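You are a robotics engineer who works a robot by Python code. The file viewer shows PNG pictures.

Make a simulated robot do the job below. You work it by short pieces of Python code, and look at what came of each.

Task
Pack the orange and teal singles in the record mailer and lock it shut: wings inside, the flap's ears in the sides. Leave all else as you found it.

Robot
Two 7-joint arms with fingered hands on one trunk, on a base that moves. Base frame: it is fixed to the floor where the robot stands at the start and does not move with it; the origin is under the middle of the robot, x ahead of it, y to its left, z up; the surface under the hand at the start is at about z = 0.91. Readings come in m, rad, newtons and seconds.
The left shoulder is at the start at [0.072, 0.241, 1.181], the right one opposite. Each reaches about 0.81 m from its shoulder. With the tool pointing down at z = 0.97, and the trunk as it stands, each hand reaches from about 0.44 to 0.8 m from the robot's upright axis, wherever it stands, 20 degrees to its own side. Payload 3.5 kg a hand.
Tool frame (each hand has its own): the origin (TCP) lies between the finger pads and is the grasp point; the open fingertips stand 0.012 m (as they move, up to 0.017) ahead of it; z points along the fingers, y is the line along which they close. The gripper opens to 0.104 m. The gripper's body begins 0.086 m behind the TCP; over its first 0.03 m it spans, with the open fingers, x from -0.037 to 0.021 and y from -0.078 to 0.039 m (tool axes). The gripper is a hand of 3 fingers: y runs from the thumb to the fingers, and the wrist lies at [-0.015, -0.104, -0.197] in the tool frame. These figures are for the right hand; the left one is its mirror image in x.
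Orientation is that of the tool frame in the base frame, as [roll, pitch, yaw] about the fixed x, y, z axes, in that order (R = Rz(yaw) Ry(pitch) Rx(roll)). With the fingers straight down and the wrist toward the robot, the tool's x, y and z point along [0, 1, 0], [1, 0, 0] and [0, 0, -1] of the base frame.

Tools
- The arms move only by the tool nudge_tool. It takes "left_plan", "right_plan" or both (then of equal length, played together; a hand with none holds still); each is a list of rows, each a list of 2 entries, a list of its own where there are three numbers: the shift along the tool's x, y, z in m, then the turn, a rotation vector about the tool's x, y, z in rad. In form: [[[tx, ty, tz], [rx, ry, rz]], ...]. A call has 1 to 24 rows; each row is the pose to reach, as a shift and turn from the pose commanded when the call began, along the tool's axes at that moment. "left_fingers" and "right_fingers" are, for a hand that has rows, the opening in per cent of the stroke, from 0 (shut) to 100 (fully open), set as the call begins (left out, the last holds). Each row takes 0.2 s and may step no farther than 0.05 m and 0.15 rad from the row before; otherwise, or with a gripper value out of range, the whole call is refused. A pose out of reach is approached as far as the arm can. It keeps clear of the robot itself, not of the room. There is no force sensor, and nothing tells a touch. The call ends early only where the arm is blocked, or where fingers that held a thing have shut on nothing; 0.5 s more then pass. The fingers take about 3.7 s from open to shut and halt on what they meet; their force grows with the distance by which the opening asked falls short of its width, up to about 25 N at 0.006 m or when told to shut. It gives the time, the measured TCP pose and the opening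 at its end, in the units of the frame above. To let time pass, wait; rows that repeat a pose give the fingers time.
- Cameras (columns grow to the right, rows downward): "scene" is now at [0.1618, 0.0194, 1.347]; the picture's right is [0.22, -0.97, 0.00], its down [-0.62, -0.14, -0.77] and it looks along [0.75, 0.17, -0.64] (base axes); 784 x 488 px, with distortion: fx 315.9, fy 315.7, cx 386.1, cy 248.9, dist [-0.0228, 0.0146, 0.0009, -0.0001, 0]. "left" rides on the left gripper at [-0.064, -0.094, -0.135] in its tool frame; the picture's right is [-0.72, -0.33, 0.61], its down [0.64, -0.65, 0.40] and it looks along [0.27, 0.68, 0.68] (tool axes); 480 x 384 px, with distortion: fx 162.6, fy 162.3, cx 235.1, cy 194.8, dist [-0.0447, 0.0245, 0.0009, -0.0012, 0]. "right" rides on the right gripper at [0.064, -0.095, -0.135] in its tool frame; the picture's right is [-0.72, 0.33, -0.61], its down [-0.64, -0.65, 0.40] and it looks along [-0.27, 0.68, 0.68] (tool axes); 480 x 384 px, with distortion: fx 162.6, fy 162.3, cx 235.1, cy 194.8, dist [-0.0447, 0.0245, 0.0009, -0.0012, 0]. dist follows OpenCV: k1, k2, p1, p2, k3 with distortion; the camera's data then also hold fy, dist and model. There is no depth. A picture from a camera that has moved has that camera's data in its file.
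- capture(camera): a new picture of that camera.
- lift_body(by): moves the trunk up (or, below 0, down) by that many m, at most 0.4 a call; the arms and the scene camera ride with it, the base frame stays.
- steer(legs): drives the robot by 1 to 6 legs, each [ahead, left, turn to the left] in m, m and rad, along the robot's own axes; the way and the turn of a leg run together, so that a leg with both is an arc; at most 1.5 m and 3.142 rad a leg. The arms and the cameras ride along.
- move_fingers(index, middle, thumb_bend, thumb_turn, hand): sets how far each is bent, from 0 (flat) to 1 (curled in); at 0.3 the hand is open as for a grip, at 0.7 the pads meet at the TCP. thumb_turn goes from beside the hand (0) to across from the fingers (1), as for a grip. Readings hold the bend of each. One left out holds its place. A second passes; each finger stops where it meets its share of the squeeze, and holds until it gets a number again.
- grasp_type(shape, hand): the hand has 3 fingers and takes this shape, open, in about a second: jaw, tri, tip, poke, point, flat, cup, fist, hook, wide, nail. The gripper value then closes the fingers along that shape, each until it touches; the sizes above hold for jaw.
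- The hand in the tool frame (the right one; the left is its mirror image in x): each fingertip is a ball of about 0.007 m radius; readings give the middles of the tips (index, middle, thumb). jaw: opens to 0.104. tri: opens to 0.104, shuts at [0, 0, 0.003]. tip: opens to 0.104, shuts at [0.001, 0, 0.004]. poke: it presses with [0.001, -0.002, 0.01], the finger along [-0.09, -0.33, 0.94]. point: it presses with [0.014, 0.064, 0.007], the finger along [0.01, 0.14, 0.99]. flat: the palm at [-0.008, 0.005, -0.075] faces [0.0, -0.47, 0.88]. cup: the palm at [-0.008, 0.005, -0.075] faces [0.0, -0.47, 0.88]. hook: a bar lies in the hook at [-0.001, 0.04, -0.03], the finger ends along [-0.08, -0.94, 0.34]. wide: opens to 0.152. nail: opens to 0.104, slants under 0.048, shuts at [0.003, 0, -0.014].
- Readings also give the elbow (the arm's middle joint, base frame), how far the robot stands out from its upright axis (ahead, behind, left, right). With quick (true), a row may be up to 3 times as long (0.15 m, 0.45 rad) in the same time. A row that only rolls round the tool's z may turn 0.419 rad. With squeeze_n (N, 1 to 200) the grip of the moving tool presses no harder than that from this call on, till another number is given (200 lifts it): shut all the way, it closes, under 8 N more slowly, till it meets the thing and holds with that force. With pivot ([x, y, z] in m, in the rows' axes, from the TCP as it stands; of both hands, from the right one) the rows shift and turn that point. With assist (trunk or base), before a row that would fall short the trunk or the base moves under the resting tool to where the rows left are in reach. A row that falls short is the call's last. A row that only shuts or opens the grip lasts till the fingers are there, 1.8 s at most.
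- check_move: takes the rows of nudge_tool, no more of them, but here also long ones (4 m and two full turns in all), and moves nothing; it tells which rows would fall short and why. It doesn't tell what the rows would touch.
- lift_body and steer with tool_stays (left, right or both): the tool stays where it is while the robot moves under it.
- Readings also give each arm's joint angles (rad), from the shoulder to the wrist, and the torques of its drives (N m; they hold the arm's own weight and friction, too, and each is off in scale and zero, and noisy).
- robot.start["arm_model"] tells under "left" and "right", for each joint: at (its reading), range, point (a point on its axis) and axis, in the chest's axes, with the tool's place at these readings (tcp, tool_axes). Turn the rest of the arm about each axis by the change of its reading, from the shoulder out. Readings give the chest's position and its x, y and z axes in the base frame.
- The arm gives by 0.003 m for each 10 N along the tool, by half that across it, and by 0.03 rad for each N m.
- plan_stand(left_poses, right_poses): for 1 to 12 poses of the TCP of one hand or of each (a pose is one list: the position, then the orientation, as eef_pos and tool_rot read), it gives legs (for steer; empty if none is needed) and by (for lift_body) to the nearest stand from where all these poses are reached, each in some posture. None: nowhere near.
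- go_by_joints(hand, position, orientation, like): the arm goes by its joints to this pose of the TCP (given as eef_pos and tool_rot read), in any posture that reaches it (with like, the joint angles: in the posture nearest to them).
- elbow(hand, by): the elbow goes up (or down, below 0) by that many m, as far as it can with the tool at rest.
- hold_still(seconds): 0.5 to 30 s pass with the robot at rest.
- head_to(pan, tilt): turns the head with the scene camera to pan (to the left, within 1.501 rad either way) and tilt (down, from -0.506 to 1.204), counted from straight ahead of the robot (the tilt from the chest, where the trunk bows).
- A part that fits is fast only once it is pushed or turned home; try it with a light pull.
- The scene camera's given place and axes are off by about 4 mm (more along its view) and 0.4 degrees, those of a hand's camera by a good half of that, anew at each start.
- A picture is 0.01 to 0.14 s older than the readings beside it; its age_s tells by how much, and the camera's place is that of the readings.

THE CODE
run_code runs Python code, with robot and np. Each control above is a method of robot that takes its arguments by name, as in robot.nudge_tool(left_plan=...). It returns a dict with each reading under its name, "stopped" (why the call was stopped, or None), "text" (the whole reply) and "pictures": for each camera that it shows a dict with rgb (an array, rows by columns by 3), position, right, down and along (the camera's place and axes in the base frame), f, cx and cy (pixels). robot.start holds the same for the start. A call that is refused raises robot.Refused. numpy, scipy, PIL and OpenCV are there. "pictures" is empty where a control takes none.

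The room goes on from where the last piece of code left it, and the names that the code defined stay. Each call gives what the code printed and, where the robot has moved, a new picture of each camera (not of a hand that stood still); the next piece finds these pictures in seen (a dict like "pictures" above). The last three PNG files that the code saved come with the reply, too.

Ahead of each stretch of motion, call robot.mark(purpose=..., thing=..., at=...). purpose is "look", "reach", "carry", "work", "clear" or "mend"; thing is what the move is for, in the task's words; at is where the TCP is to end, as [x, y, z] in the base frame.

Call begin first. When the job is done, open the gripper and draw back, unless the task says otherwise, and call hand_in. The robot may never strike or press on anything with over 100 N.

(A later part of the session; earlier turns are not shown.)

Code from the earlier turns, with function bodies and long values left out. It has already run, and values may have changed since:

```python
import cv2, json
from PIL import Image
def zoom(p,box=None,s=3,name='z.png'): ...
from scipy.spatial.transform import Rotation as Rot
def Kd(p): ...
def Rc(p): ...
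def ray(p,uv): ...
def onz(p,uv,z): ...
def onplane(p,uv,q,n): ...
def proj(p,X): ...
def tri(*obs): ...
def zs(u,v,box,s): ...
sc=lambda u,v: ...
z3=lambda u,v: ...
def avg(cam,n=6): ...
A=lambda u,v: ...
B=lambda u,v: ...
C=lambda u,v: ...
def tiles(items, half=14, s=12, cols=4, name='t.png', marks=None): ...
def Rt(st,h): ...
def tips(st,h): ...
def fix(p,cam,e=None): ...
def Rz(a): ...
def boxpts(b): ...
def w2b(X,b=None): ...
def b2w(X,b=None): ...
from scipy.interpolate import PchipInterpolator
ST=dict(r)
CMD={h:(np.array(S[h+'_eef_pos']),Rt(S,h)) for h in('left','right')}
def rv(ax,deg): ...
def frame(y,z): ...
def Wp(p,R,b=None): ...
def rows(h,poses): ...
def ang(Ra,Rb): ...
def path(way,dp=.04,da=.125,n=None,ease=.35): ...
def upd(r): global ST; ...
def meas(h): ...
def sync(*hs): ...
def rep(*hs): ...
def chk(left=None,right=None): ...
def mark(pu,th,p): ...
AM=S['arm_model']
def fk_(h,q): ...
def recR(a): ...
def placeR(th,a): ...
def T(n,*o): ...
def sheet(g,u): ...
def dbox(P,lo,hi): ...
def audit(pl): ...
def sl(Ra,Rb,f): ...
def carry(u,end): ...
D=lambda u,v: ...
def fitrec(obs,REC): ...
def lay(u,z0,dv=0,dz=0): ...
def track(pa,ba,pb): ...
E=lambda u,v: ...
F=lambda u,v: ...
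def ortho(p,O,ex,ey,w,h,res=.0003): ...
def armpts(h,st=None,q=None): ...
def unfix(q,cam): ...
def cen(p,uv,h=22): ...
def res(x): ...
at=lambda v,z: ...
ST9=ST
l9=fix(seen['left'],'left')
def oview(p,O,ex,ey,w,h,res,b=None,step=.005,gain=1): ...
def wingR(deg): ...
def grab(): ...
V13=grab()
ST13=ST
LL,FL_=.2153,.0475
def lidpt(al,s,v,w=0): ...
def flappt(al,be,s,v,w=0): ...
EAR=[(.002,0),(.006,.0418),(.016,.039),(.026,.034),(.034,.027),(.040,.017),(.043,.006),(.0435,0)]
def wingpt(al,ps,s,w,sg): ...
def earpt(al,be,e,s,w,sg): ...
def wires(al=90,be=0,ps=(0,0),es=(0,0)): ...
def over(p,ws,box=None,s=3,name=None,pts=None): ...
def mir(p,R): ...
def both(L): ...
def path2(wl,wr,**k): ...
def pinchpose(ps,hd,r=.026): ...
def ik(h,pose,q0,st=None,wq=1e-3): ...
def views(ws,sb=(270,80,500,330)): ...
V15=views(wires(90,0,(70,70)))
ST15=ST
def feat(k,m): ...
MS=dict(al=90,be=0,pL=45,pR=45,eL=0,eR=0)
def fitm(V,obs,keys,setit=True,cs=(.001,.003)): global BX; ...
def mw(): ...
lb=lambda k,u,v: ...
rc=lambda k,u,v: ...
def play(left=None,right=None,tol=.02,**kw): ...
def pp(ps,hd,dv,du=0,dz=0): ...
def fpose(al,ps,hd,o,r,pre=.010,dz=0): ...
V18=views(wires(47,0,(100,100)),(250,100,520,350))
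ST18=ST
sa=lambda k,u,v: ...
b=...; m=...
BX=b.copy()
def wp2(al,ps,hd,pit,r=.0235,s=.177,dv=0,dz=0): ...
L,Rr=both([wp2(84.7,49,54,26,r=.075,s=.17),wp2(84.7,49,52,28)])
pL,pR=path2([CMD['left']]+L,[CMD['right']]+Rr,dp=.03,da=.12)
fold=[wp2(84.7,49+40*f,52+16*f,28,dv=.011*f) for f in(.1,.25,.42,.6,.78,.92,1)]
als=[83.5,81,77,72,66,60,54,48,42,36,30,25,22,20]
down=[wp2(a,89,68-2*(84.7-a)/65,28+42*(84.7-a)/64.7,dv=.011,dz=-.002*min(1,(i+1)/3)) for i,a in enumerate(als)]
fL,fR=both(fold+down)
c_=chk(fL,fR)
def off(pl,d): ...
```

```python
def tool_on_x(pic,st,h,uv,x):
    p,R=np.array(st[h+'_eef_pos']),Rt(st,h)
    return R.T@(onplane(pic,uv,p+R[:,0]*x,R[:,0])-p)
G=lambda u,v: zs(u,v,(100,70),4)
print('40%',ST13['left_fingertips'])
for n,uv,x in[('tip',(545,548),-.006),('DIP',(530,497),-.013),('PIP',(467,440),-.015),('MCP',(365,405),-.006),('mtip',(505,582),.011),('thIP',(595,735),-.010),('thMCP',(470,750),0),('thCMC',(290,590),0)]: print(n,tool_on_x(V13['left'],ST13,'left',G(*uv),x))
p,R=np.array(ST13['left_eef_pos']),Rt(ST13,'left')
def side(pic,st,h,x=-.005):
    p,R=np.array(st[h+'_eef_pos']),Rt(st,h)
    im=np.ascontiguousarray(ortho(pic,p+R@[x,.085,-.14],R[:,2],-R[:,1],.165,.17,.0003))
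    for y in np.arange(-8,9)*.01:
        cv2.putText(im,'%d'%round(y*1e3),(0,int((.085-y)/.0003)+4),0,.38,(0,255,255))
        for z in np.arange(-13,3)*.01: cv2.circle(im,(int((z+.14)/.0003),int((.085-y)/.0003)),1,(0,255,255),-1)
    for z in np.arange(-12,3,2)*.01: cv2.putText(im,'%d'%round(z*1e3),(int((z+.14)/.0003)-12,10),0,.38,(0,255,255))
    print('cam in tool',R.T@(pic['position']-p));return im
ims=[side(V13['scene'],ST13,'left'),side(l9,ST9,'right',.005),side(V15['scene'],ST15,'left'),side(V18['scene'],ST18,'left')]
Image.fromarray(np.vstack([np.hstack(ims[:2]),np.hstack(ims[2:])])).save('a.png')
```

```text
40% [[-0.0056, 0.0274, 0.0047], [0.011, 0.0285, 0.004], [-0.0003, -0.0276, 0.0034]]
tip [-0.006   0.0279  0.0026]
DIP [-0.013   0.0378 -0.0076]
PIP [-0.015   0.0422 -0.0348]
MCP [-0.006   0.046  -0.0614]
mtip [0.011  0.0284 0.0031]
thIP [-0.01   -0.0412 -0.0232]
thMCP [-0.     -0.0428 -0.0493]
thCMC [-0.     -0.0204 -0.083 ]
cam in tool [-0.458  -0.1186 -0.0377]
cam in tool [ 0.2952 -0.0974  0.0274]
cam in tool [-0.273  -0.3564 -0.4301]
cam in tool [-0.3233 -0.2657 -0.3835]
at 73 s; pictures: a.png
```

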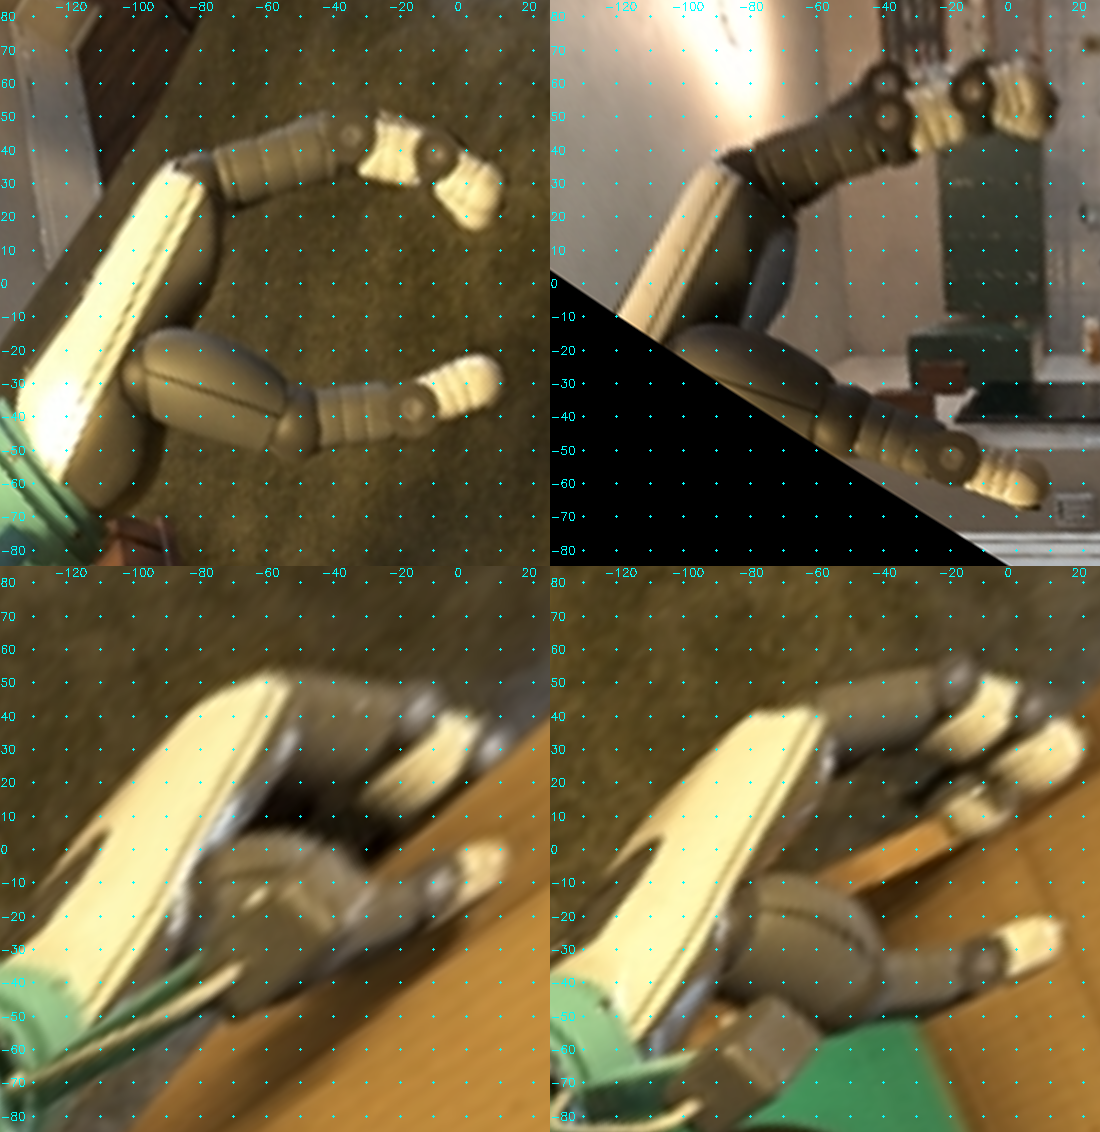

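```python
TH=np.array([0,-.0276,.003]);MI=np.array([.011,.028,.004]);IX=np.array([-.006,.0275,.004])
def cornerR(gam,d=(.006,.040,-.0365)):
    d=np.array(d,float);d/=np.linalg.norm(d);t=MI-TH
    F0=frame([0,0,1.],t)   # tool: z along thumb->middle
    F1=frame([1,0,0.],d)
    return rv(d,gam)@F1@F0.T
CAPS=[([-.010,.030,-.080],[-.008,.042,-.036],.010),([-.008,.042,-.036],[-.007,.037,-.010],.009),([-.007,.037,-.010],IX,.008),
([.014,.031,-.082],[.012,.046,-.036],.010),([.012,.046,-.036],[.011,.039,-.010],.009),([.011,.039,-.010],MI,.008),
([-.003,-.027,-.085],[-.002,-.036,-.063],.016),([0,-.042,-.05],[0,-.038,-.017],.0105),([0,-.038,-.017],TH,.009),
([-.008,.025,-.088],[-.005,-.045,-.12],.017),([.012,.025,-.088],[.02,-.045,-.12],.017),([.012,-.06,-.14],[.015,-.104,-.197],.035)]
def hpts(p,R): return [(p+np.linspace(a,b,10)@R.T,r_) for a,b,r_ in CAPS]
def occl(p,R,X):
    c=p+R@[-.064,-.094,-.135];d=(X-c)/np.linalg.norm(X-c)
    return min((np.linalg.norm(np.cross(P-c,d),axis=1)-r_).min() for P,r_ in hpts(p,R))
def swivel(h,pose,q0):
    q=ik(h,pose,q0);out=[]
    for sgn in(1,-1):
        qq=q.copy();prev=None
        for k in range(12):
            p,R,_=fk_(h,qq);J=np.zeros((6,7))
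            for j in range(7):
                d=qq.copy();d[j]+=1e-5;p2,R2,_=fk_(h,d);J[:,j]=np.r_[p2-p,Rot.from_matrix(R2@R.T).as_rotvec()]/1e-5
            n=np.linalg.svd(J)[2][-1];n*=np.sign(n@prev) if prev is not None else sgn*np.sign(n[2]);prev=n
            out.append(qq.copy());qq=ik(h,pose,qq+.3*n)
    return sorted(out,key=lambda a:a[2])
for gam in(25,40,55,70):
    R=cornerR(gam);p=np.array([-.022,.1248,.024])-R@MI
    print(gam,'wrist',p+R@[.015,-.104,-.197],'cam',p+R@[-.064,-.094,-.135],'index',p+R@IX,'thumb',p+R@TH,'low %.3f'%min((P[:,2]-r_).min() for P,r_ in hpts(p,R)),'occl %.4f'%occl(p,R,np.array([-.005,.1155,.007])))
    if gam in(40,55):
      for h in('left','right'):
        tg=Wp(p,R) if h=='left' else Wp(*mir(p,R));q=ST[h+'_joint angles']
        for a in path([CMD[h],tg],n=6): q=ik(h,a,q)
        lo,hi=np.array(AM[h]['range']).T
        for qq in swivel(h,tg,q)[::2]: print('   ',h,qq.round(2),'margin %.2f'%np.minimum(qq-lo,hi-qq).min(),w2b(armpts(h,q=qq))[3].round(2))
```

```text
25 wrist [-0.228   0.0819  0.1406] cam [-0.1392  0.1022  0.184 ] index [-0.0154  0.1316  0.0381] thumb [-0.0282  0.0832  0.062 ] low 0.013 occl 0.0032
40 wrist [-0.2067  0.1125  0.1775] cam [-0.1092  0.1153  0.2033] index [-0.0118  0.1297  0.0367] thumb [-0.0282  0.0832  0.062 ] low 0.015 occl 0.0037
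    left [ 2.    0.4  -2.23  2.31  3.8   1.48  0.94] margin -0.94 [-0.16  0.34  0.33]
    left [ 1.69  0.56 -1.91  2.31  3.67  1.68  0.65] margin -0.81 [-0.17  0.38  0.25]
    left [ 1.35  0.61 -1.57  2.31  3.51  1.81  0.37] margin -0.65 [-0.2   0.39  0.18]
    left [ 1.02  0.56 -1.24  2.31  3.32  1.89  0.08] margin -0.46 [-0.23  0.38  0.1 ]
    left [ 0.72  0.42 -0.94  2.31  3.1   1.91 -0.26] margin -0.24 [-0.27  0.35  0.04]
    left [ 0.48  0.2  -0.69  2.31  2.86  1.86 -0.61] margin -0.00 [-0.33  0.29 -0.01]
    left [ 0.38  0.06 -0.58  2.31  2.75  1.8  -0.79] margin 0.11 [-0.35  0.25 -0.02]
    left [ 0.2  -0.26 -0.4   2.31  2.56  1.61 -1.14] margin 0.14 [-0.4   0.16 -0.02]
    left [ 0.07 -0.62 -0.25  2.31  2.44  1.37 -1.47] margin -0.22 [-0.44  0.07  0.03]
    left [-0.04 -1.   -0.12  2.31  2.4   1.09 -1.8 ] margin -0.60 [-0.45 -0.01  0.11]
    left [-0.08 -1.36  0.03  2.31  2.47  0.84 -2.15] margin -0.96 [-0.44 -0.05  0.2 ]
    left [ 0.14 -1.52  0.34  2.31  2.54  0.74 -2.34] margin -1.12 [-0.42 -0.05  0.25]
    right [ 2.69 -0.91 -3.03  2.31  0.13 -0.59 -0.45] margin -0.51 [-0.32  0.    0.41]
    right [ 2.63 -0.66 -2.93  2.31  0.4  -0.66 -0.91] margin -0.37 [-0.28 -0.05  0.44]
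    right [ 2.54 -0.36 -2.81  2.31  0.6  -0.82 -1.33] margin -0.25 [-0.24 -0.12  0.46]
    right [ 2.4  -0.04 -2.65  2.31  0.69 -1.05 -1.71] margin -0.09 [-0.2  -0.21  0.44]
    right [ 2.19  0.26 -2.43  2.31  0.68 -1.3  -2.03] margin 0.13 [-0.18 -0.3   0.39]
    right [ 1.91  0.49 -2.14  2.31  0.6  -1.52 -2.33] margin 0.21 [-0.18 -0.36  0.31]
    right [ 1.75  0.56 -1.98  2.31  0.54 -1.6  -2.47] margin 0.21 [-0.18 -0.38  0.27]
    right [ 1.41  0.63 -1.63  2.31  0.4  -1.74 -2.75] margin 0.21 [-0.21 -0.39  0.19]
    right [ 1.07  0.6  -1.29  2.31  0.23 -1.84 -3.04] margin -0.03 [-0.24 -0.38  0.12]
    right [ 0.77  0.47 -0.97  2.31  0.02 -1.88 -3.36] margin -0.36 [-0.28 -0.35  0.05]
    right [ 0.51  0.26 -0.71  2.31 -0.2  -1.84 -3.71] margin -0.71 [-0.33 -0.29  0.  ]
    right [ 0.32 -0.03 -0.5   2.31 -0.41 -1.73 -4.07] margin -1.07 [-0.38 -0.21 -0.02]
55 wrist [-0.1739  0.1372  0.2101] cam [-0.0743  0.1222  0.2166] index [-0.0089  0.1273  0.0345] thumb [-0.0282  0.0832  0.062 ] low 0.016 occl 0.0040
    left [ 2.07  0.55 -2.19  2.27  3.98  1.22  0.56] margin -1.12 [-0.18  0.38  0.35]
    left [ 1.74  0.67 -1.83  2.27  3.91  1.45  0.33] margin -1.05 [-0.19  0.41  0.27]
    left [ 1.4   0.69 -1.46  2.27  3.8   1.64  0.11] margin -0.94 [-0.2   0.41  0.19]
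    left [ 1.06  0.61 -1.1   2.27  3.65  1.8  -0.13] margin -0.79 [-0.23  0.4   0.12]
    left [ 0.79  0.44 -0.79  2.27  3.44  1.93 -0.44] margin -0.58 [-0.26  0.35  0.06]
    left [ 0.58  0.2  -0.56  2.27  3.18  1.99 -0.79] margin -0.31 [-0.3   0.29  0.01]
    left [ 0.5   0.06 -0.46  2.27  3.04  1.98 -0.98] margin -0.17 [-0.31  0.25 -0.  ]
    left [ 0.38 -0.25 -0.28  2.27  2.77  1.89 -1.34] margin 0.10 [-0.35  0.16 -0.01]
    left [ 0.31 -0.6  -0.12  2.27  2.54  1.71 -1.69] margin -0.20 [-0.38  0.07  0.03]
    left [ 0.3  -0.96  0.09  2.27  2.38  1.46 -1.99] margin -0.56 [-0.39  0.    0.1 ]
    left [ 0.46 -1.26  0.4   2.27  2.31  1.23 -2.22] margin -0.86 [-0.39 -0.04  0.18]
    left [ 0.81 -1.38  0.83  2.27  2.29  1.11 -2.34] margin -0.98 [-0.39 -0.05  0.22]
    right [ 2.67 -0.56 -3.04  2.26 -0.15 -0.44 -0.71] margin -0.48 [-0.28 -0.07  0.46]
    right [ 2.65 -0.38 -2.95  2.26  0.19 -0.44 -1.17] margin -0.39 [-0.26 -0.12  0.48]
    right [ 2.6  -0.19 -2.85  2.26  0.5  -0.52 -1.61] margin -0.29 [-0.24 -0.17  0.48]
    right [ 2.5   0.07 -2.71  2.26  0.73 -0.69 -2.03] margin -0.14 [-0.22 -0.25  0.46]
    right [ 2.32  0.35 -2.48  2.26  0.83 -0.94 -2.37] margin 0.08 [-0.2  -0.32  0.42]
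    right [ 2.06  0.58 -2.18  2.26  0.82 -1.2  -2.64] margin 0.25 [-0.2  -0.38  0.34]
    right [ 1.9   0.65 -2.    2.26  0.8  -1.32 -2.75] margin 0.25 [-0.2  -0.4   0.31]
    right [ 1.56  0.72 -1.63  2.26  0.72 -1.52 -2.97] margin 0.03 [-0.21 -0.41  0.23]
    right [ 1.21  0.68 -1.25  2.26  0.6  -1.69 -3.19] margin -0.19 [-0.23 -0.41  0.16]
    right [ 0.9   0.55 -0.91  2.26  0.42 -1.84 -3.46] margin -0.46 [-0.26 -0.37  0.09]
    right [ 0.67  0.33 -0.64  2.26  0.19 -1.94 -3.79] margin -0.79 [-0.29 -0.32  0.03]
    right [ 0.5   0.06 -0.43  2.26 -0.08 -1.96 -4.16] margin -1.16 [-0.32 -0.24 -0.  ]
70 wrist [-0.1317  0.1545  0.2359] cam [-0.0369  0.1225  0.223 ] index [-0.0069  0.1245  0.0318] thumb [-0.0282  0.0832  0.062 ] low 0.016 occl 0.0004
at 73 s; pictures: none, as the robot has not moved
```

```python
def sideR(gam,d):
    d=np.array(d,float);d/=np.linalg.norm(d)
    return rv(d,gam)@frame([1,0,0.],d)@frame([0,0,1.],TH-IX).T
def poseA(e,gam,ix=(-.031,.085,.0595),rho=.025,ut=-.022):
    a=np.radians(e);th=np.array([ut,.1153+rho*np.cos(a)+.0105*np.sin(a),.050-rho*np.sin(a)+.0105*np.cos(a)])
    R=sideR(gam,th-ix);return (th-R@TH,R)
for gam in(55,70,85):
  for e in(-15,90):
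    p,R=poseA(e,gam)
    print(gam,e,'wrist',p+R@[.015,-.104,-.197],'cam',p+R@[-.064,-.094,-.135],'index',p+R@IX,'mid',p+R@MI,'low %.3f'%min((P[:,2]-r_).min() for P,r_ in hpts(p,R)),'occl %.4f'%occl(p,R,np.array([-.005,.1155,.007])),'turn',np.degrees(ang(R,wingR(66))).round())
gam=70
Rm=frame([1,0,.2],[.35,-.6,-.7])
way=[(np.array([.039,.107,.088]),wingR(66)),(np.array([-.005,.115,.09]),wingR(58)),(np.array([-.06,.19,.12]),rv([1,0,0],15)@wingR(25)),(np.array([-.06,.17,.20]),Rm),(poseA(-15,gam)[0]+[.025,0,.11],poseA(-15,gam)[1]),poseA(-15,gam),poseA(40,gam),poseA(90,gam)]
L,Rr=both(way)
print(chk(L,Rr))
for h,pl in(('left',L),('right',Rr)):
    q=ST[h+'_joint angles'];lo,hi=np.array(AM[h]['range']).T
    for a,b_ in zip([CMD[h]]+pl,pl):
        for c in path([a,b_],n=5): q=ik(h,c,q)
        print(h,q.round(2),'margin %.2f'%np.minimum(q-lo,hi-q).min(),w2b(armpts(h,q=q))[[3,5]].round(2).ravel())
```

```text
55 -15 wrist [-0.1151  0.2115  0.2449] cam [-0.1461  0.2101  0.1489] index [-0.0314  0.0826  0.0592] mid [-0.0175  0.0803  0.0686] low 0.051 occl 0.0212 turn 174.0
55 90 wrist [-0.1155  0.3082  0.0888] cam [-0.1464  0.2357  0.0258] index [-0.0312  0.0841  0.0603] mid [-0.0173  0.0896  0.0683] low 0.016 occl 0.0072 turn 133.0
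70 -15 wrist [-0.069   0.2006  0.266 ] cam [-0.1233  0.2017  0.181 ] index [-0.0314  0.0826  0.0592] mid [-0.0155  0.0805  0.0647] low 0.051 occl 0.0106 turn 172.0
70 90 wrist [-0.0693  0.3167  0.1109] cam [-0.1236  0.254   0.0534] index [-0.0312  0.0841  0.0603] mid [-0.0153  0.0868  0.0656] low 0.016 occl 0.0038 turn 135.0
85 -15 wrist [-0.0187  0.1908  0.2743] cam [-0.0928  0.193   0.2058] index [-0.0314  0.0826  0.0592] mid [-0.0145  0.0809  0.0604] low 0.051 occl -0.0004 turn 171.0
85 90 wrist [-0.0191  0.3164  0.1237] cam [-0.0931  0.2667  0.0764] index [-0.0312  0.0841  0.0603] mid [-0.0143  0.0839  0.0624] low 0.016 occl 0.0002 turn 137.0
left hand would fall short: row 4, 5 (row 4: joint 3, 4, 5 at its end (1 is at the shoulder); short by 0.051 m and 0.419 rad; another posture of the arm reaches the last pose; with assist the robot looks for a place from which the rows are in reach)
right hand would fall short: row 4, 5, 6, 7, 8 (row 4: joint 3, 7 at its end (1 is at the shoulder); short by 0.069 m and 0.576 rad; another posture of the arm reaches the last pose; with assist the robot looks for a place from which the rows are in reach)
left fingertips at the last pose, as now bent (base frame): [[0.397, 0.159, 0.957], [0.413, 0.168, 0.962], [0.4, 0.175, 0.952]]
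right fingertips at the last pose, as now bent (base frame): [[0.467, -0.023, 0.959], [0.485, -0.02, 0.965], [0.478, -0.034, 0.953]]
left [ 0.43  0.28 -0.84  2.    2.14  1.24 -0.41] margin 0.51 [-0.34  0.31 -0.01 -0.18  0.09  0.07]
left [ 0.33  0.45 -0.85  2.2   2.21  1.17 -0.41] margin 0.31 [-0.37  0.36 -0.   -0.23  0.13  0.08]
left [ 0.22  1.35 -0.56  2.43  2.63  0.5  -0.18] margin 0.08 [-0.41  0.54  0.19 -0.24  0.32  0.14]
left [ 1.08  1.29 -0.76  2.55  3.87  0.96 -1.47] margin -1.01 [-0.35  0.53  0.23 -0.22  0.29  0.29]
left [ 1.64  0.67 -1.11  1.74  4.79  1.35 -3.83] margin -1.93 [-0.19  0.41  0.26 -0.04  0.2   0.38]
left [ 1.42  0.77 -1.21  1.93  4.61  1.15 -3.8 ] margin -1.75 [-0.21  0.43  0.21 -0.07  0.2   0.27]
left [ 1.1   0.95 -1.03  1.91  4.96  0.77 -4.19] margin -2.10 [-0.27  0.48  0.17 -0.07  0.28  0.2 ]
left [ 0.73  0.87 -0.76  1.76  5.46  0.73 -4.77] margin -2.59 [-0.31  0.46  0.11 -0.07  0.32  0.11]
right [ 1.73  0.28 -2.33  2.   -0.04 -1.94 -2.4 ] margin 0.07 [-0.16 -0.3   0.26 -0.18 -0.09  0.07]
right [ 1.78  0.35 -2.45  2.2  -0.19 -1.97 -2.36] margin 0.04 [-0.16 -0.32  0.27 -0.23 -0.13  0.08]
right [ 2.42  0.64 -3.23  2.39 -0.95 -1.31 -2.19] margin -0.67 [-0.25 -0.42  0.4  -0.24 -0.32  0.14]
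right [ 3.01  0.17 -3.31  2.51 -0.77 -0.89 -2.28] margin -0.74 [-0.34 -0.29  0.55 -0.22 -0.29  0.29]
right [ 2.79 -0.17 -3.18  1.72 -2.12 -0.91 -2.37] margin -0.61 [-0.28 -0.19  0.52 -0.04 -0.2   0.38]
right [ 2.61 -0.06 -3.06  1.9  -1.93 -0.61 -2.74] margin -0.50 [-0.24 -0.22  0.49 -0.07 -0.2   0.27]
right [ 2.41  0.32 -3.02  1.87 -1.87 -0.8  -3.02] margin -0.46 [-0.21 -0.33  0.43 -0.07 -0.28  0.2 ]
right [ 2.13  0.5  -2.91  1.72 -1.89 -1.11 -3.09] margin -0.35 [-0.2  -0.38  0.35 -0.07 -0.32  0.11]
at 73 s; pictures: scene
```

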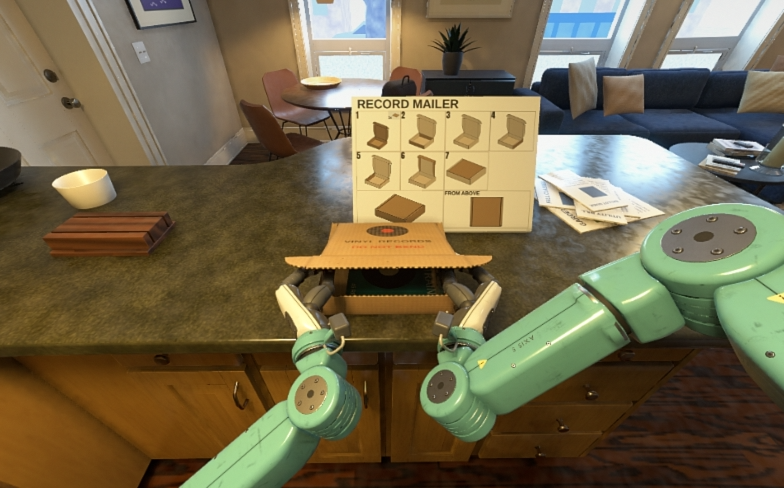

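```python
def shift_to(h,pb,n):
    p0,R=CMD[h];p1=b2w(pb);return [(p0+(p1-p0)*f,R) for f in np.linspace(0,1,n+1)[1:]]
pL=shift_to('left',[.038,.1075,.0865],3);pR=shift_to('right',[.038,-.1075,.0865],3)
mark("clear","mailer's wings",pL[-1][0])
r=play(pL+pL[-1:],pR+pR[-1:],left_fingers=20,right_fingers=20)
V22=views(wires(21,0,(86,86)),(250,150,520,400));ST22=ST
for ixu in(-.031,-.038):
 for ixv in(.085,.07):
  for gam in(35,45,55):
    p,R=poseA(90,gam,ix=(ixu,ixv,.0595),ut=-.021)
    print(ixu,ixv,gam,'wrist',p+R@[.015,-.104,-.197],'cam',p+R@[-.064,-.094,-.135],'low %.3f'%min((P[:,2]-r_).min() for P,r_ in hpts(p,R)),'occl %.4f'%occl(p,R,np.array([-.005,.1155,.007])))
```

```text
left t 74.4 box [0.0385 0.1076 0.0863] err [ 0.0005  0.0001 -0.0002] aerr 0.004 w 0.0211 bend [0.61, 0.61, 0.62, 1.0] 
   q [0.431, 0.278, -0.836, 2.0, 2.131, 1.246, -0.421] tips [[-0.0063, 0.0184, 0.004], [0.0106, 0.0181, 0.004], [0.001, -0.0214, 0.0035]]
right t 74.4 box [ 0.0391 -0.1088  0.0861] err [ 0.0011 -0.0013 -0.0004] aerr 0.003 w 0.0223 bend [0.62, 0.61, 0.62, 1.0] 
   q [1.733, 0.278, -2.325, 1.998, -0.03, -1.951, -2.417] tips [[0.0054, 0.0185, 0.005], [-0.0111, 0.018, 0.004], [0.0002, -0.0205, 0.0028]]
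-0.031 0.085 35 wrist [-0.1622  0.2861  0.0457] cam [-0.1598  0.2067 -0.0165] low 0.011 occl 0.0113
-0.031 0.085 45 wrist [-0.1395  0.2995  0.0682] cam [-0.1541  0.2228  0.0042] low 0.016 occl 0.0093
-0.031 0.085 55 wrist [-0.1127  0.3094  0.0877] cam [-0.1439  0.2374  0.0243] low 0.016 occl 0.0074
-0.031 0.07 35 wrist [-0.1658  0.2772  0.0717] cam [-0.1627  0.2079 -0.0017] low 0.016 occl 0.0099
-0.031 0.07 45 wrist [-0.1429  0.2878  0.0955] cam [-0.1569  0.221   0.0211] low 0.016 occl 0.0075
-0.031 0.07 55 wrist [-0.116   0.2955  0.1158] cam [-0.1467  0.2327  0.043 ] low 0.016 occl 0.0052
-0.038 0.085 35 wrist [-0.1478  0.2987  0.0351] cam [-0.1479  0.2192 -0.0271] low 0.000 occl 0.0123
-0.038 0.085 45 wrist [-0.1257  0.31    0.0593] cam [-0.1423  0.2348 -0.0059] low 0.015 occl 0.0105
-0.038 0.085 55 wrist [-0.0997  0.3175  0.0809] cam [-0.1324  0.2484  0.015 ] low 0.016 occl 0.0087
-0.038 0.07 35 wrist [-0.1544  0.2893  0.0642] cam [-0.1534  0.2199 -0.009 ] low 0.016 occl 0.0106
-0.038 0.07 45 wrist [-0.132   0.2979  0.0892] cam [-0.1477  0.2324  0.014 ] low 0.016 occl 0.0084
-0.038 0.07 55 wrist [-0.1056  0.3033  0.111 ] cam [-0.1377  0.2432  0.0365] low 0.016 occl 0.0063
at 74 s; pictures: scene, right, left, a.png, b.png, c.png
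```

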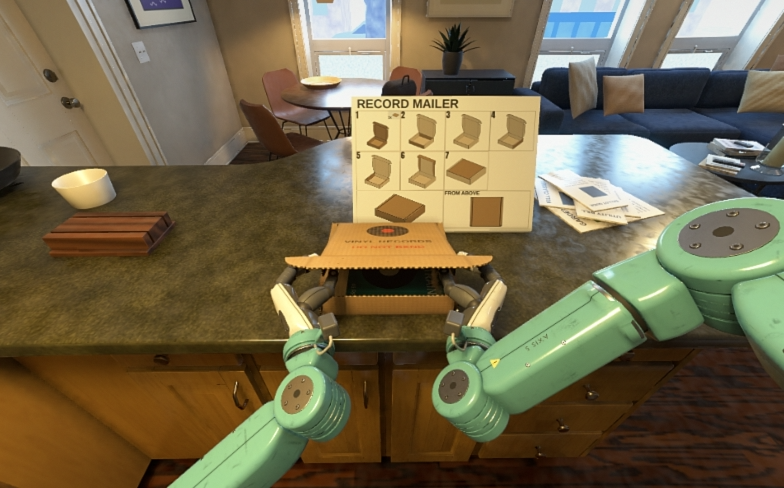

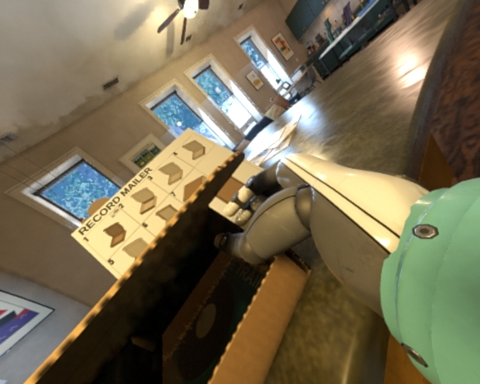

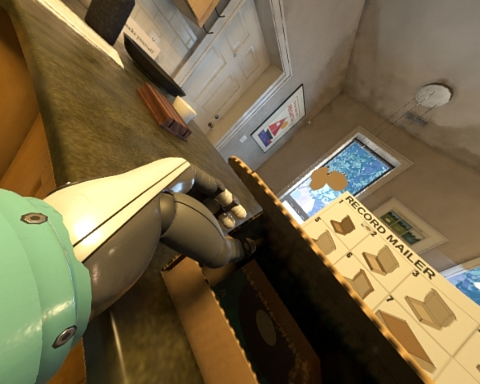

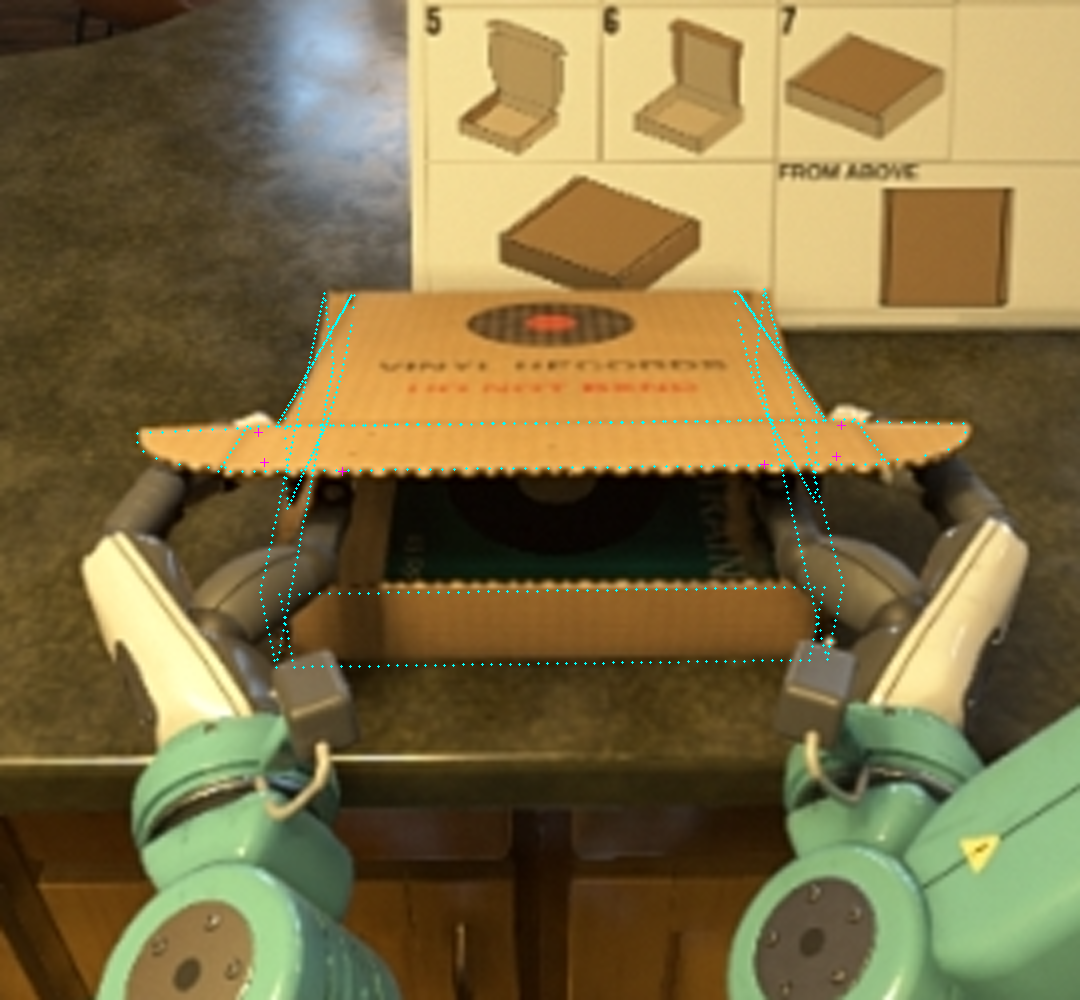

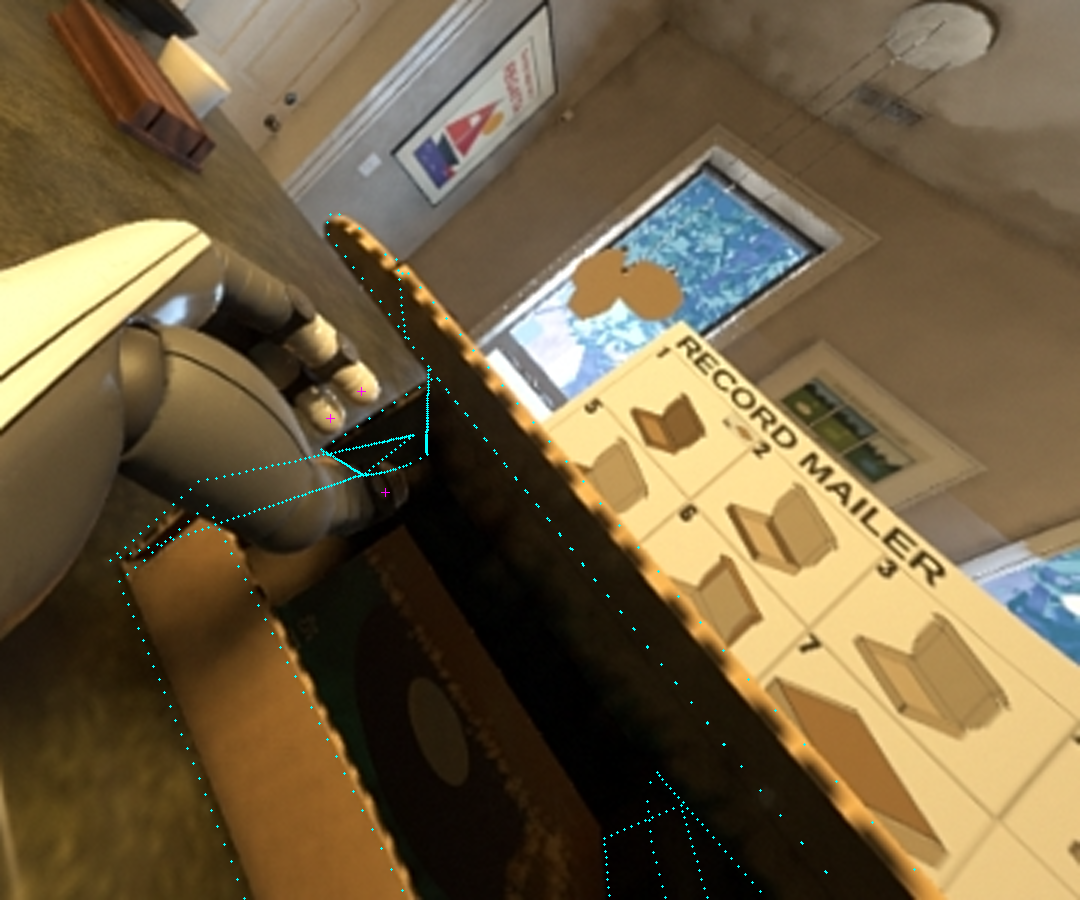

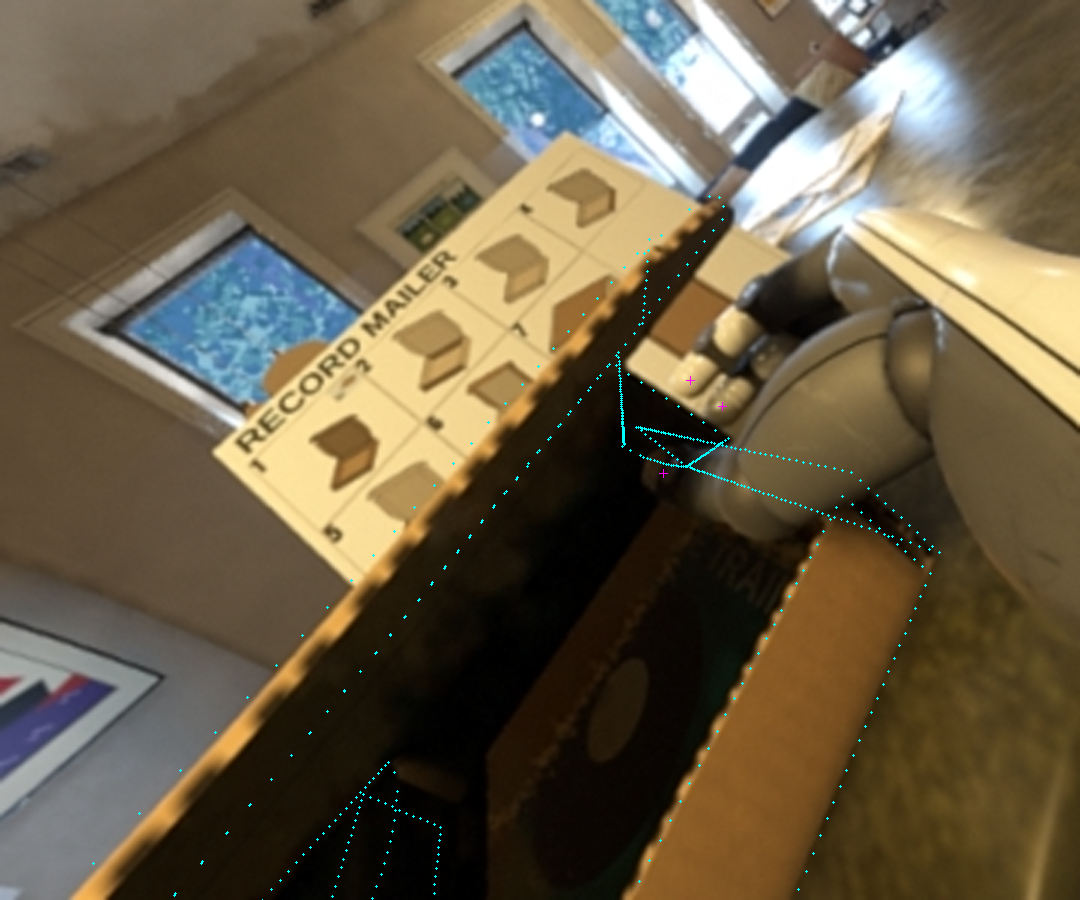

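```python
sa=lambda k,u,v:('scene',k,zs(u,v,(250,150),4))
MS.update(al=20,pL=86,pR=86)
b,m=fitm(V22,[sa('etipL',138,431),sa('etipR',971,426),sa('btL',326,291),sa('btR',768,290),lb('fwtL',197,516),lb('fwbL',133,570),rc('fwtR',838,514),rc('fwbR',922,572)],['al'])
def opened(o):
    return np.array([0,-.0075-.052*o,.003]),np.array([-.006,.0068+.052*o,.004]),np.array([.011,.0072+.052*o,.004])
TH,IX,MI=opened(.48)
GAM=55;IXP=(-.031,.072,.0595)
pA,RA=poseA(-15,GAM,IXP);print(pA+RA@IX,[poseA(e,GAM,IXP)[0]+poseA(e,GAM,IXP)[1]@IX for e in(0,30,60,90)])
RA=sideR(62,(0,.064,.012))
top=(lidpt(27,.222,.074,-.011)-RA@IX,RA)
qn=np.array([1.42,.77,-1.21,1.93,1.47,-1.15,-.66])
def pose_of(h,q):
    C_=np.array(ST['chest axes']).T;c=np.array(ST['chest position']);p,R,_=fk_(h,q);U,_,Vt=np.linalg.svd(C_@R);return (c+C_@p,U@Vt)
def showq(h,qs):
    for q in qs:
        p,R=pose_of(h,q);P=w2b(armpts(h,q=q));print(q.round(2),'tcp',P[7].round(3),'wr',P[5].round(2),'el',P[3].round(2))
QW={}
for h in('left','right'):
    f=(lambda a:Wp(*a)) if h=='left' else (lambda a:Wp(*mir(*a)))
    qa=ik(h,f((np.array([-.018,.125,.092]),wingR(60))),ST[h+'_joint angles']);qb=ik(h,f(top),qn);QW[h]=(qa,qb)
    print(h);showq(h,np.linspace(qa,qb,9))
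```

```text
res [-0.  -0.1 -2.1  0.   0.3  0.1 -0.2 -0.2  4.8 -4.3 -1.4  1.4  0.2 -4.6  0.   0.5]
cams [ 0.0003 -0.0003 -0.0002 -0.0002 -0.0002 -0.0001  0.0005 -0.0009 -0.      0.0007  0.0007 -0.0002]
shift [0.0007 0.0004 0.    ] yaw -0.55 {'al': 20.8, 'be': 0.0, 'pL': 86.0, 'pR': 86.0, 'eL': 0.0, 'eR': 0.0}
[-0.0308  0.0732  0.0596] [array([-0.0304,  0.0764,  0.0596]), array([-0.0301,  0.0793,  0.0582]), array([-0.0302,  0.0775,  0.0573]), array([-0.031 ,  0.072 ,  0.0595])]
left
[ 0.3   0.46 -0.83  2.25  2.19  1.19 -0.42] tcp [-0.018  0.125  0.092] wr [-0.24  0.13  0.08] el [-0.39  0.36 -0.01]
[ 0.47  0.49 -0.87  2.19  2.09  0.89 -0.44] tcp [-0.009  0.063  0.169] wr [-0.21  0.13  0.09] el [-0.34  0.36  0.01]
[ 0.64  0.51 -0.92  2.14  1.99  0.58 -0.45] tcp [-0.026  0.003  0.218] wr [-0.18  0.13  0.12] el [-0.3   0.37  0.03]
[ 0.8   0.53 -0.96  2.09  1.89  0.27 -0.47] tcp [-0.052 -0.045  0.234] wr [-0.15  0.14  0.15] el [-0.27  0.38  0.06]
[ 0.97  0.56 -1.    2.03  1.8  -0.04 -0.48] tcp [-0.07  -0.072  0.219] wr [-0.12  0.14  0.18] el [-0.24  0.38  0.1 ]
[ 1.14  0.58 -1.04  1.98  1.7  -0.35 -0.5 ] tcp [-0.069 -0.071  0.189] wr [-0.1   0.15  0.22] el [-0.22  0.39  0.14]
[ 1.31  0.61 -1.08  1.93  1.6  -0.66 -0.51] tcp [-0.046 -0.039  0.16 ] wr [-0.08  0.16  0.26] el [-0.2   0.39  0.18]
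[ 1.48  0.63 -1.12  1.87  1.5  -0.97 -0.53] tcp [-0.01   0.022  0.151] wr [-0.07  0.17  0.31] el [-0.19  0.4   0.22]
[ 1.64  0.66 -1.16  1.82  1.4  -1.28 -0.54] tcp [0.024 0.105 0.17 ] wr [-0.06  0.18  0.36] el [-0.19  0.41  0.26]
right
[ 1.77  0.36 -2.45  2.25 -0.17 -2.04 -2.37] tcp [-0.018 -0.125  0.092] wr [-0.24 -0.13  0.08] el [-0.16 -0.33  0.26]
[ 1.76  0.4  -2.28  2.19  0.03 -1.95 -2.15] tcp [ 0.007 -0.134  0.092] wr [-0.22 -0.11  0.1 ] el [-0.17 -0.34  0.26]
[ 1.74  0.43 -2.12  2.14  0.23 -1.85 -1.92] tcp [ 0.027 -0.146  0.091] wr [-0.19 -0.1   0.13] el [-0.17 -0.34  0.26]
[ 1.72  0.47 -1.96  2.08  0.42 -1.76 -1.69] tcp [ 0.04  -0.156  0.089] wr [-0.16 -0.09  0.16] el [-0.17 -0.35  0.26]
[ 1.71  0.51 -1.8   2.03  0.62 -1.66 -1.47] tcp [ 0.046 -0.162  0.088] wr [-0.14 -0.09  0.2 ] el [-0.18 -0.36  0.26]
[ 1.69  0.55 -1.64  1.97  0.82 -1.56 -1.24] tcp [ 0.046 -0.159  0.09 ] wr [-0.11 -0.1   0.24] el [-0.18 -0.37  0.26]
[ 1.68  0.58 -1.48  1.92  1.01 -1.47 -1.01] tcp [ 0.041 -0.147  0.101] wr [-0.09 -0.12  0.28] el [-0.19 -0.38  0.26]
[ 1.66  0.62 -1.32  1.86  1.21 -1.37 -0.79] tcp [ 0.033 -0.127  0.126] wr [-0.07 -0.15  0.32] el [-0.19 -0.39  0.26]
[ 1.64  0.66 -1.16  1.81  1.41 -1.28 -0.56] tcp [ 0.024 -0.105  0.17 ] wr [-0.06 -0.18  0.36] el [-0.2  -0.4   0.26]
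at 74 s; pictures: none, as the robot has not moved
```

```python
from scipy.spatial import cKDTree
from scipy.interpolate import CubicSpline
def cloud(m=None):
    m=m or MS;al,be=m['al'],m['be'];P=[]
    for s in np.arange(0,.216,.005):
        for v in np.linspace(-.1055,.1055,43): P.append(lidpt(al,s,v))
    for s in np.linspace(0,FL_,12):
        for v in np.linspace(-.1168,.1168,60): P.append(flappt(al,be,s,v))
    for sg,k in((1,'L'),(-1,'R')):
        for s in np.linspace(.004,.043,14):
            for f in np.linspace(0,1,14): P.append(earpt(al,be,m['e'+k],s,f*np.interp(max(s,.006),*np.array(EAR).T),sg))
        for s in np.linspace(.1,.203,20):
            for w in np.linspace(0,.04,9): P.append(wingpt(al,m['p'+k],s,w,sg))
        for u in np.arange(0,.22,.005):
            for z in np.linspace(0,.048,11): P.append([u,sg*.121,z])
    for v in np.linspace(-.12,.12,49):
        for z in np.linspace(0,.048,11): P.append([0,v,z])
    return cKDTree(P)
def clear(h,pl,T=None):
    T=T or cloud();o=[]
    for p,R in pl:
        pb,Rb_=w2b(p),Rz(BX[2]).T@R
        if h=='right': Rb_=Rb_@np.diag([-1,1,1.])
        H=hpts(pb,Rb_)+[((pb+Rb_@[-.066,-.10,-.142])[None],.022)]
        tb=min((np.hypot(np.maximum(-.06-P[:,0],0),np.maximum(P[:,2],0))-r_).min() for P,r_ in H)
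        o.append([min((T.query(P)[0]-r_).min() for P,r_ in H),tb])
    return np.array(o)
def jpath(h,qs,n):
    qs=np.array(qs);t=np.r_[0,np.cumsum(np.linalg.norm(np.diff(qs,axis=0),axis=1)**.7)];f=PchipInterpolator(t,qs)
    tt=np.linspace(0,t[-1],200);ps=[pose_of(h,f(a)) for a in tt]
    ds=[max(np.linalg.norm(b[0]-a[0])/.03,ang(a[1],b[1])/.14) for a,b in zip(ps,ps[1:])];s=np.r_[0,np.cumsum(ds)];print(h,'rows needed',s[-1])
    return [f(a) for a in np.interp(np.linspace(0,s[-1],n+1)[1:],s,tt)]
qa,qb=QW['left']
v1=ik('left',Wp([-.03,.20,.105],wingR(25)),[.5,1.1,-1.,2.2,2.2,0,-.3]);v2=ik('left',Wp([-.005,.195,.16],frame([.8,-.45,.4],[.1,-.55,-.8])),[1.2,1.1,-1.,2.,1.8,-.9,-.2])
qL=jpath('left',[ST['left_joint angles'],qa,v1,v2,qb],27);showq('left',[v1,v2]);showq('left',qL[::2])
qa,qb=QW['right']
def shq(h,q,d):
    p,R=pose_of(h,q);return ik(h,(p+Rz(BX[2])@d,R),q)
v1=shq('right',.75*qa+.25*qb,[-.045,-.055,.015]);v2=shq('right',.35*qa+.65*qb,[-.035,-.06,.075])
qR=jpath('right',[ST['right_joint angles'],qa,v1,v2,qb],27);showq('right',qR[::2])
pL=[pose_of('left',q) for q in qL];pR=[pose_of('right',q) for q in qR]
print(clear('left',pL).T.round(3));print(clear('right',pR).T.round(3))
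L,Rr=both([poseA(e,GAM,IXP) for e in(-15,45,90)])
print(chk(pL[:15]+pL[16::2]+L,pR[:15]+pR[16::2]+Rr))
```

```text
left rows needed 28.00731664212025
[ 0.06  1.03 -0.33  2.2   2.53  0.21 -0.07] tcp [-0.03   0.2    0.105] wr [-0.21  0.33  0.09] el [-0.44  0.5   0.1 ]
[ 1.2   1.21 -0.93  1.97  1.78 -0.66  0.12] tcp [-0.005  0.195  0.16 ] wr [-0.1   0.36  0.27] el [-0.33  0.52  0.22]
[ 0.37  0.35 -0.84  2.14  2.15  1.23 -0.42] tcp [0.008 0.116 0.099] wr [-0.22  0.11  0.08] el [-0.37  0.33 -0.01]
[ 0.25  0.54 -0.8   2.25  2.23  1.13 -0.41] tcp [-0.02   0.141  0.069] wr [-0.24  0.16  0.06] el [-0.4   0.38  0.  ]
[ 0.13  0.8  -0.55  2.23  2.4   0.74 -0.25] tcp [-0.01   0.197  0.065] wr [-0.23  0.26  0.06] el [-0.43  0.45  0.05]
[ 0.06  1.   -0.34  2.21  2.52  0.32 -0.1 ] tcp [-0.02   0.208  0.102] wr [-0.21  0.32  0.09] el [-0.44  0.49  0.09]
[ 0.13  1.08 -0.37  2.18  2.49  0.04 -0.02] tcp [-0.045  0.177  0.114] wr [-0.2   0.34  0.1 ] el [-0.42  0.5   0.12]
[ 0.36  1.13 -0.49  2.13  2.34 -0.15  0.03] tcp [-0.05   0.155  0.134] wr [-0.17  0.35  0.13] el [-0.39  0.51  0.14]
[ 0.63  1.17 -0.63  2.08  2.17 -0.3   0.07] tcp [-0.045  0.149  0.147] wr [-0.14  0.35  0.17] el [-0.37  0.51  0.16]
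[ 0.89  1.19 -0.77  2.03  2.   -0.44  0.1 ] tcp [-0.03   0.158  0.156] wr [-0.12  0.36  0.22] el [-0.34  0.52  0.19]
[ 1.14  1.21 -0.9   1.98  1.82 -0.61  0.12] tcp [-0.01   0.185  0.161] wr [-0.1   0.36  0.26] el [-0.33  0.52  0.21]
[ 1.33  1.17 -1.    1.93  1.68 -0.81  0.07] tcp [0.005 0.208 0.156] wr [-0.09  0.36  0.3 ] el [-0.31  0.51  0.23]
[ 1.45  1.06 -1.06  1.89  1.58 -0.96 -0.06] tcp [0.015 0.197 0.156] wr [-0.07  0.32  0.32] el [-0.28  0.49  0.24]
[ 1.53  0.93 -1.1   1.86  1.51 -1.08 -0.22] tcp [0.022 0.171 0.159] wr [-0.06  0.28  0.34] el [-0.25  0.47  0.24]
[ 1.6   0.8  -1.14  1.84  1.45 -1.18 -0.38] tcp [0.025 0.14  0.164] wr [-0.06  0.23  0.35] el [-0.22  0.44  0.25]
[ 1.64  0.66 -1.16  1.82  1.4  -1.28 -0.54] tcp [0.024 0.105 0.17 ] wr [-0.06  0.18  0.36] el [-0.19  0.41  0.26]
right rows needed 26.071286706817855
[ 1.75  0.3  -2.4   2.12 -0.11 -2.01 -2.41] tcp [ 0.009 -0.111  0.088] wr [-0.21 -0.11  0.07] el [-0.16 -0.31  0.26]
[ 1.78  0.42 -2.42  2.31 -0.13 -2.03 -2.29] tcp [-0.023 -0.143  0.096] wr [-0.25 -0.14  0.09] el [-0.17 -0.35  0.27]
[ 1.79  0.53 -2.34  2.36 -0.02 -1.98 -2.11] tcp [-0.022 -0.173  0.101] wr [-0.24 -0.15  0.11] el [-0.18 -0.37  0.27]
[ 1.8   0.61 -2.25  2.39  0.11 -1.93 -1.94] tcp [-0.019 -0.197  0.105] wr [-0.24 -0.15  0.14] el [-0.19 -0.39  0.27]
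[ 1.81  0.67 -2.12  2.38  0.28 -1.87 -1.78] tcp [-0.012 -0.213  0.111] wr [-0.22 -0.15  0.16] el [-0.2  -0.41  0.28]
[ 1.82  0.71 -1.96  2.35  0.48 -1.82 -1.66] tcp [-0.003 -0.226  0.121] wr [-0.2  -0.15  0.2 ] el [-0.21 -0.42  0.28]
[ 1.82  0.75 -1.8   2.3   0.68 -1.76 -1.55] tcp [ 0.003 -0.232  0.133] wr [-0.18 -0.15  0.24] el [-0.21 -0.42  0.29]
[ 1.83  0.77 -1.66  2.24  0.86 -1.71 -1.44] tcp [ 0.007 -0.23   0.147] wr [-0.16 -0.16  0.28] el [-0.22 -0.43  0.29]
[ 1.83  0.78 -1.53  2.18  1.02 -1.64 -1.32] tcp [ 0.009 -0.22   0.162] wr [-0.14 -0.16  0.31] el [-0.22 -0.43  0.3 ]
[ 1.82  0.78 -1.43  2.12  1.13 -1.57 -1.17] tcp [ 0.012 -0.204  0.174] wr [-0.13 -0.17  0.34] el [-0.22 -0.43  0.3 ]
[ 1.79  0.76 -1.34  2.05  1.22 -1.5  -1.02] tcp [ 0.014 -0.184  0.178] wr [-0.12 -0.17  0.36] el [-0.22 -0.43  0.29]
[ 1.75  0.73 -1.27  1.97  1.3  -1.43 -0.87] tcp [ 0.016 -0.159  0.176] wr [-0.1  -0.18  0.37] el [-0.21 -0.42  0.28]
[ 1.7   0.7  -1.21  1.89  1.36 -1.35 -0.72] tcp [ 0.019 -0.133  0.173] wr [-0.08 -0.18  0.37] el [-0.2  -0.41  0.27]
[ 1.64  0.66 -1.16  1.81  1.41 -1.28 -0.56] tcp [ 0.024 -0.105  0.17 ] wr [-0.06 -0.18  0.36] el [-0.2  -0.4   0.26]
[[ 0.012  0.02   0.029  0.029  0.053  0.057  0.054  0.042  0.024  0.011  0.005 -0.003  0.002  0.009  0.017  0.026  0.036  0.041  0.041  0.037  0.032
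   0.029  0.029  0.029  0.027  0.028  0.027]
 [ 0.067  0.068  0.049  0.036  0.041  0.056  0.07   0.075  0.086  0.101  0.111  0.124  0.128  0.13   0.133  0.136  0.138  0.136  0.135  0.135  0.136
   0.139  0.142  0.146  0.151  0.151  0.152]]
[[0.016 0.023 0.025 0.026 0.02  0.019 0.022 0.027 0.033 0.042 0.049 0.057 0.065 0.063 0.055 0.044 0.03  0.018 0.012 0.014 0.012 0.014 0.018 0.021
  0.023 0.025 0.027]
 [0.058 0.065 0.067 0.065 0.061 0.058 0.056 0.055 0.056 0.059 0.064 0.07  0.077 0.086 0.096 0.107 0.119 0.128 0.135 0.14  0.144 0.147 0.148 0.149
  0.15  0.151 0.152]]
right hand would fall short: row 21, 22, 23, 24 (row 21: joint 3, 7 at its end (1 is at the shoulder); short by 0.009 m and 2.199 rad; another posture of the arm reaches the last pose; with assist the robot looks for a place from which the rows are in reach)
left fingertips at the last pose, as now bent (base frame): [[0.404, 0.147, 0.963], [0.415, 0.156, 0.971], [0.399, 0.181, 0.943]]
right fingertips at the last pose, as now bent (base frame): [[0.462, -0.01, 0.964], [0.477, -0.01, 0.972], [0.481, -0.038, 0.945]]
at 74 s; pictures: scene
```

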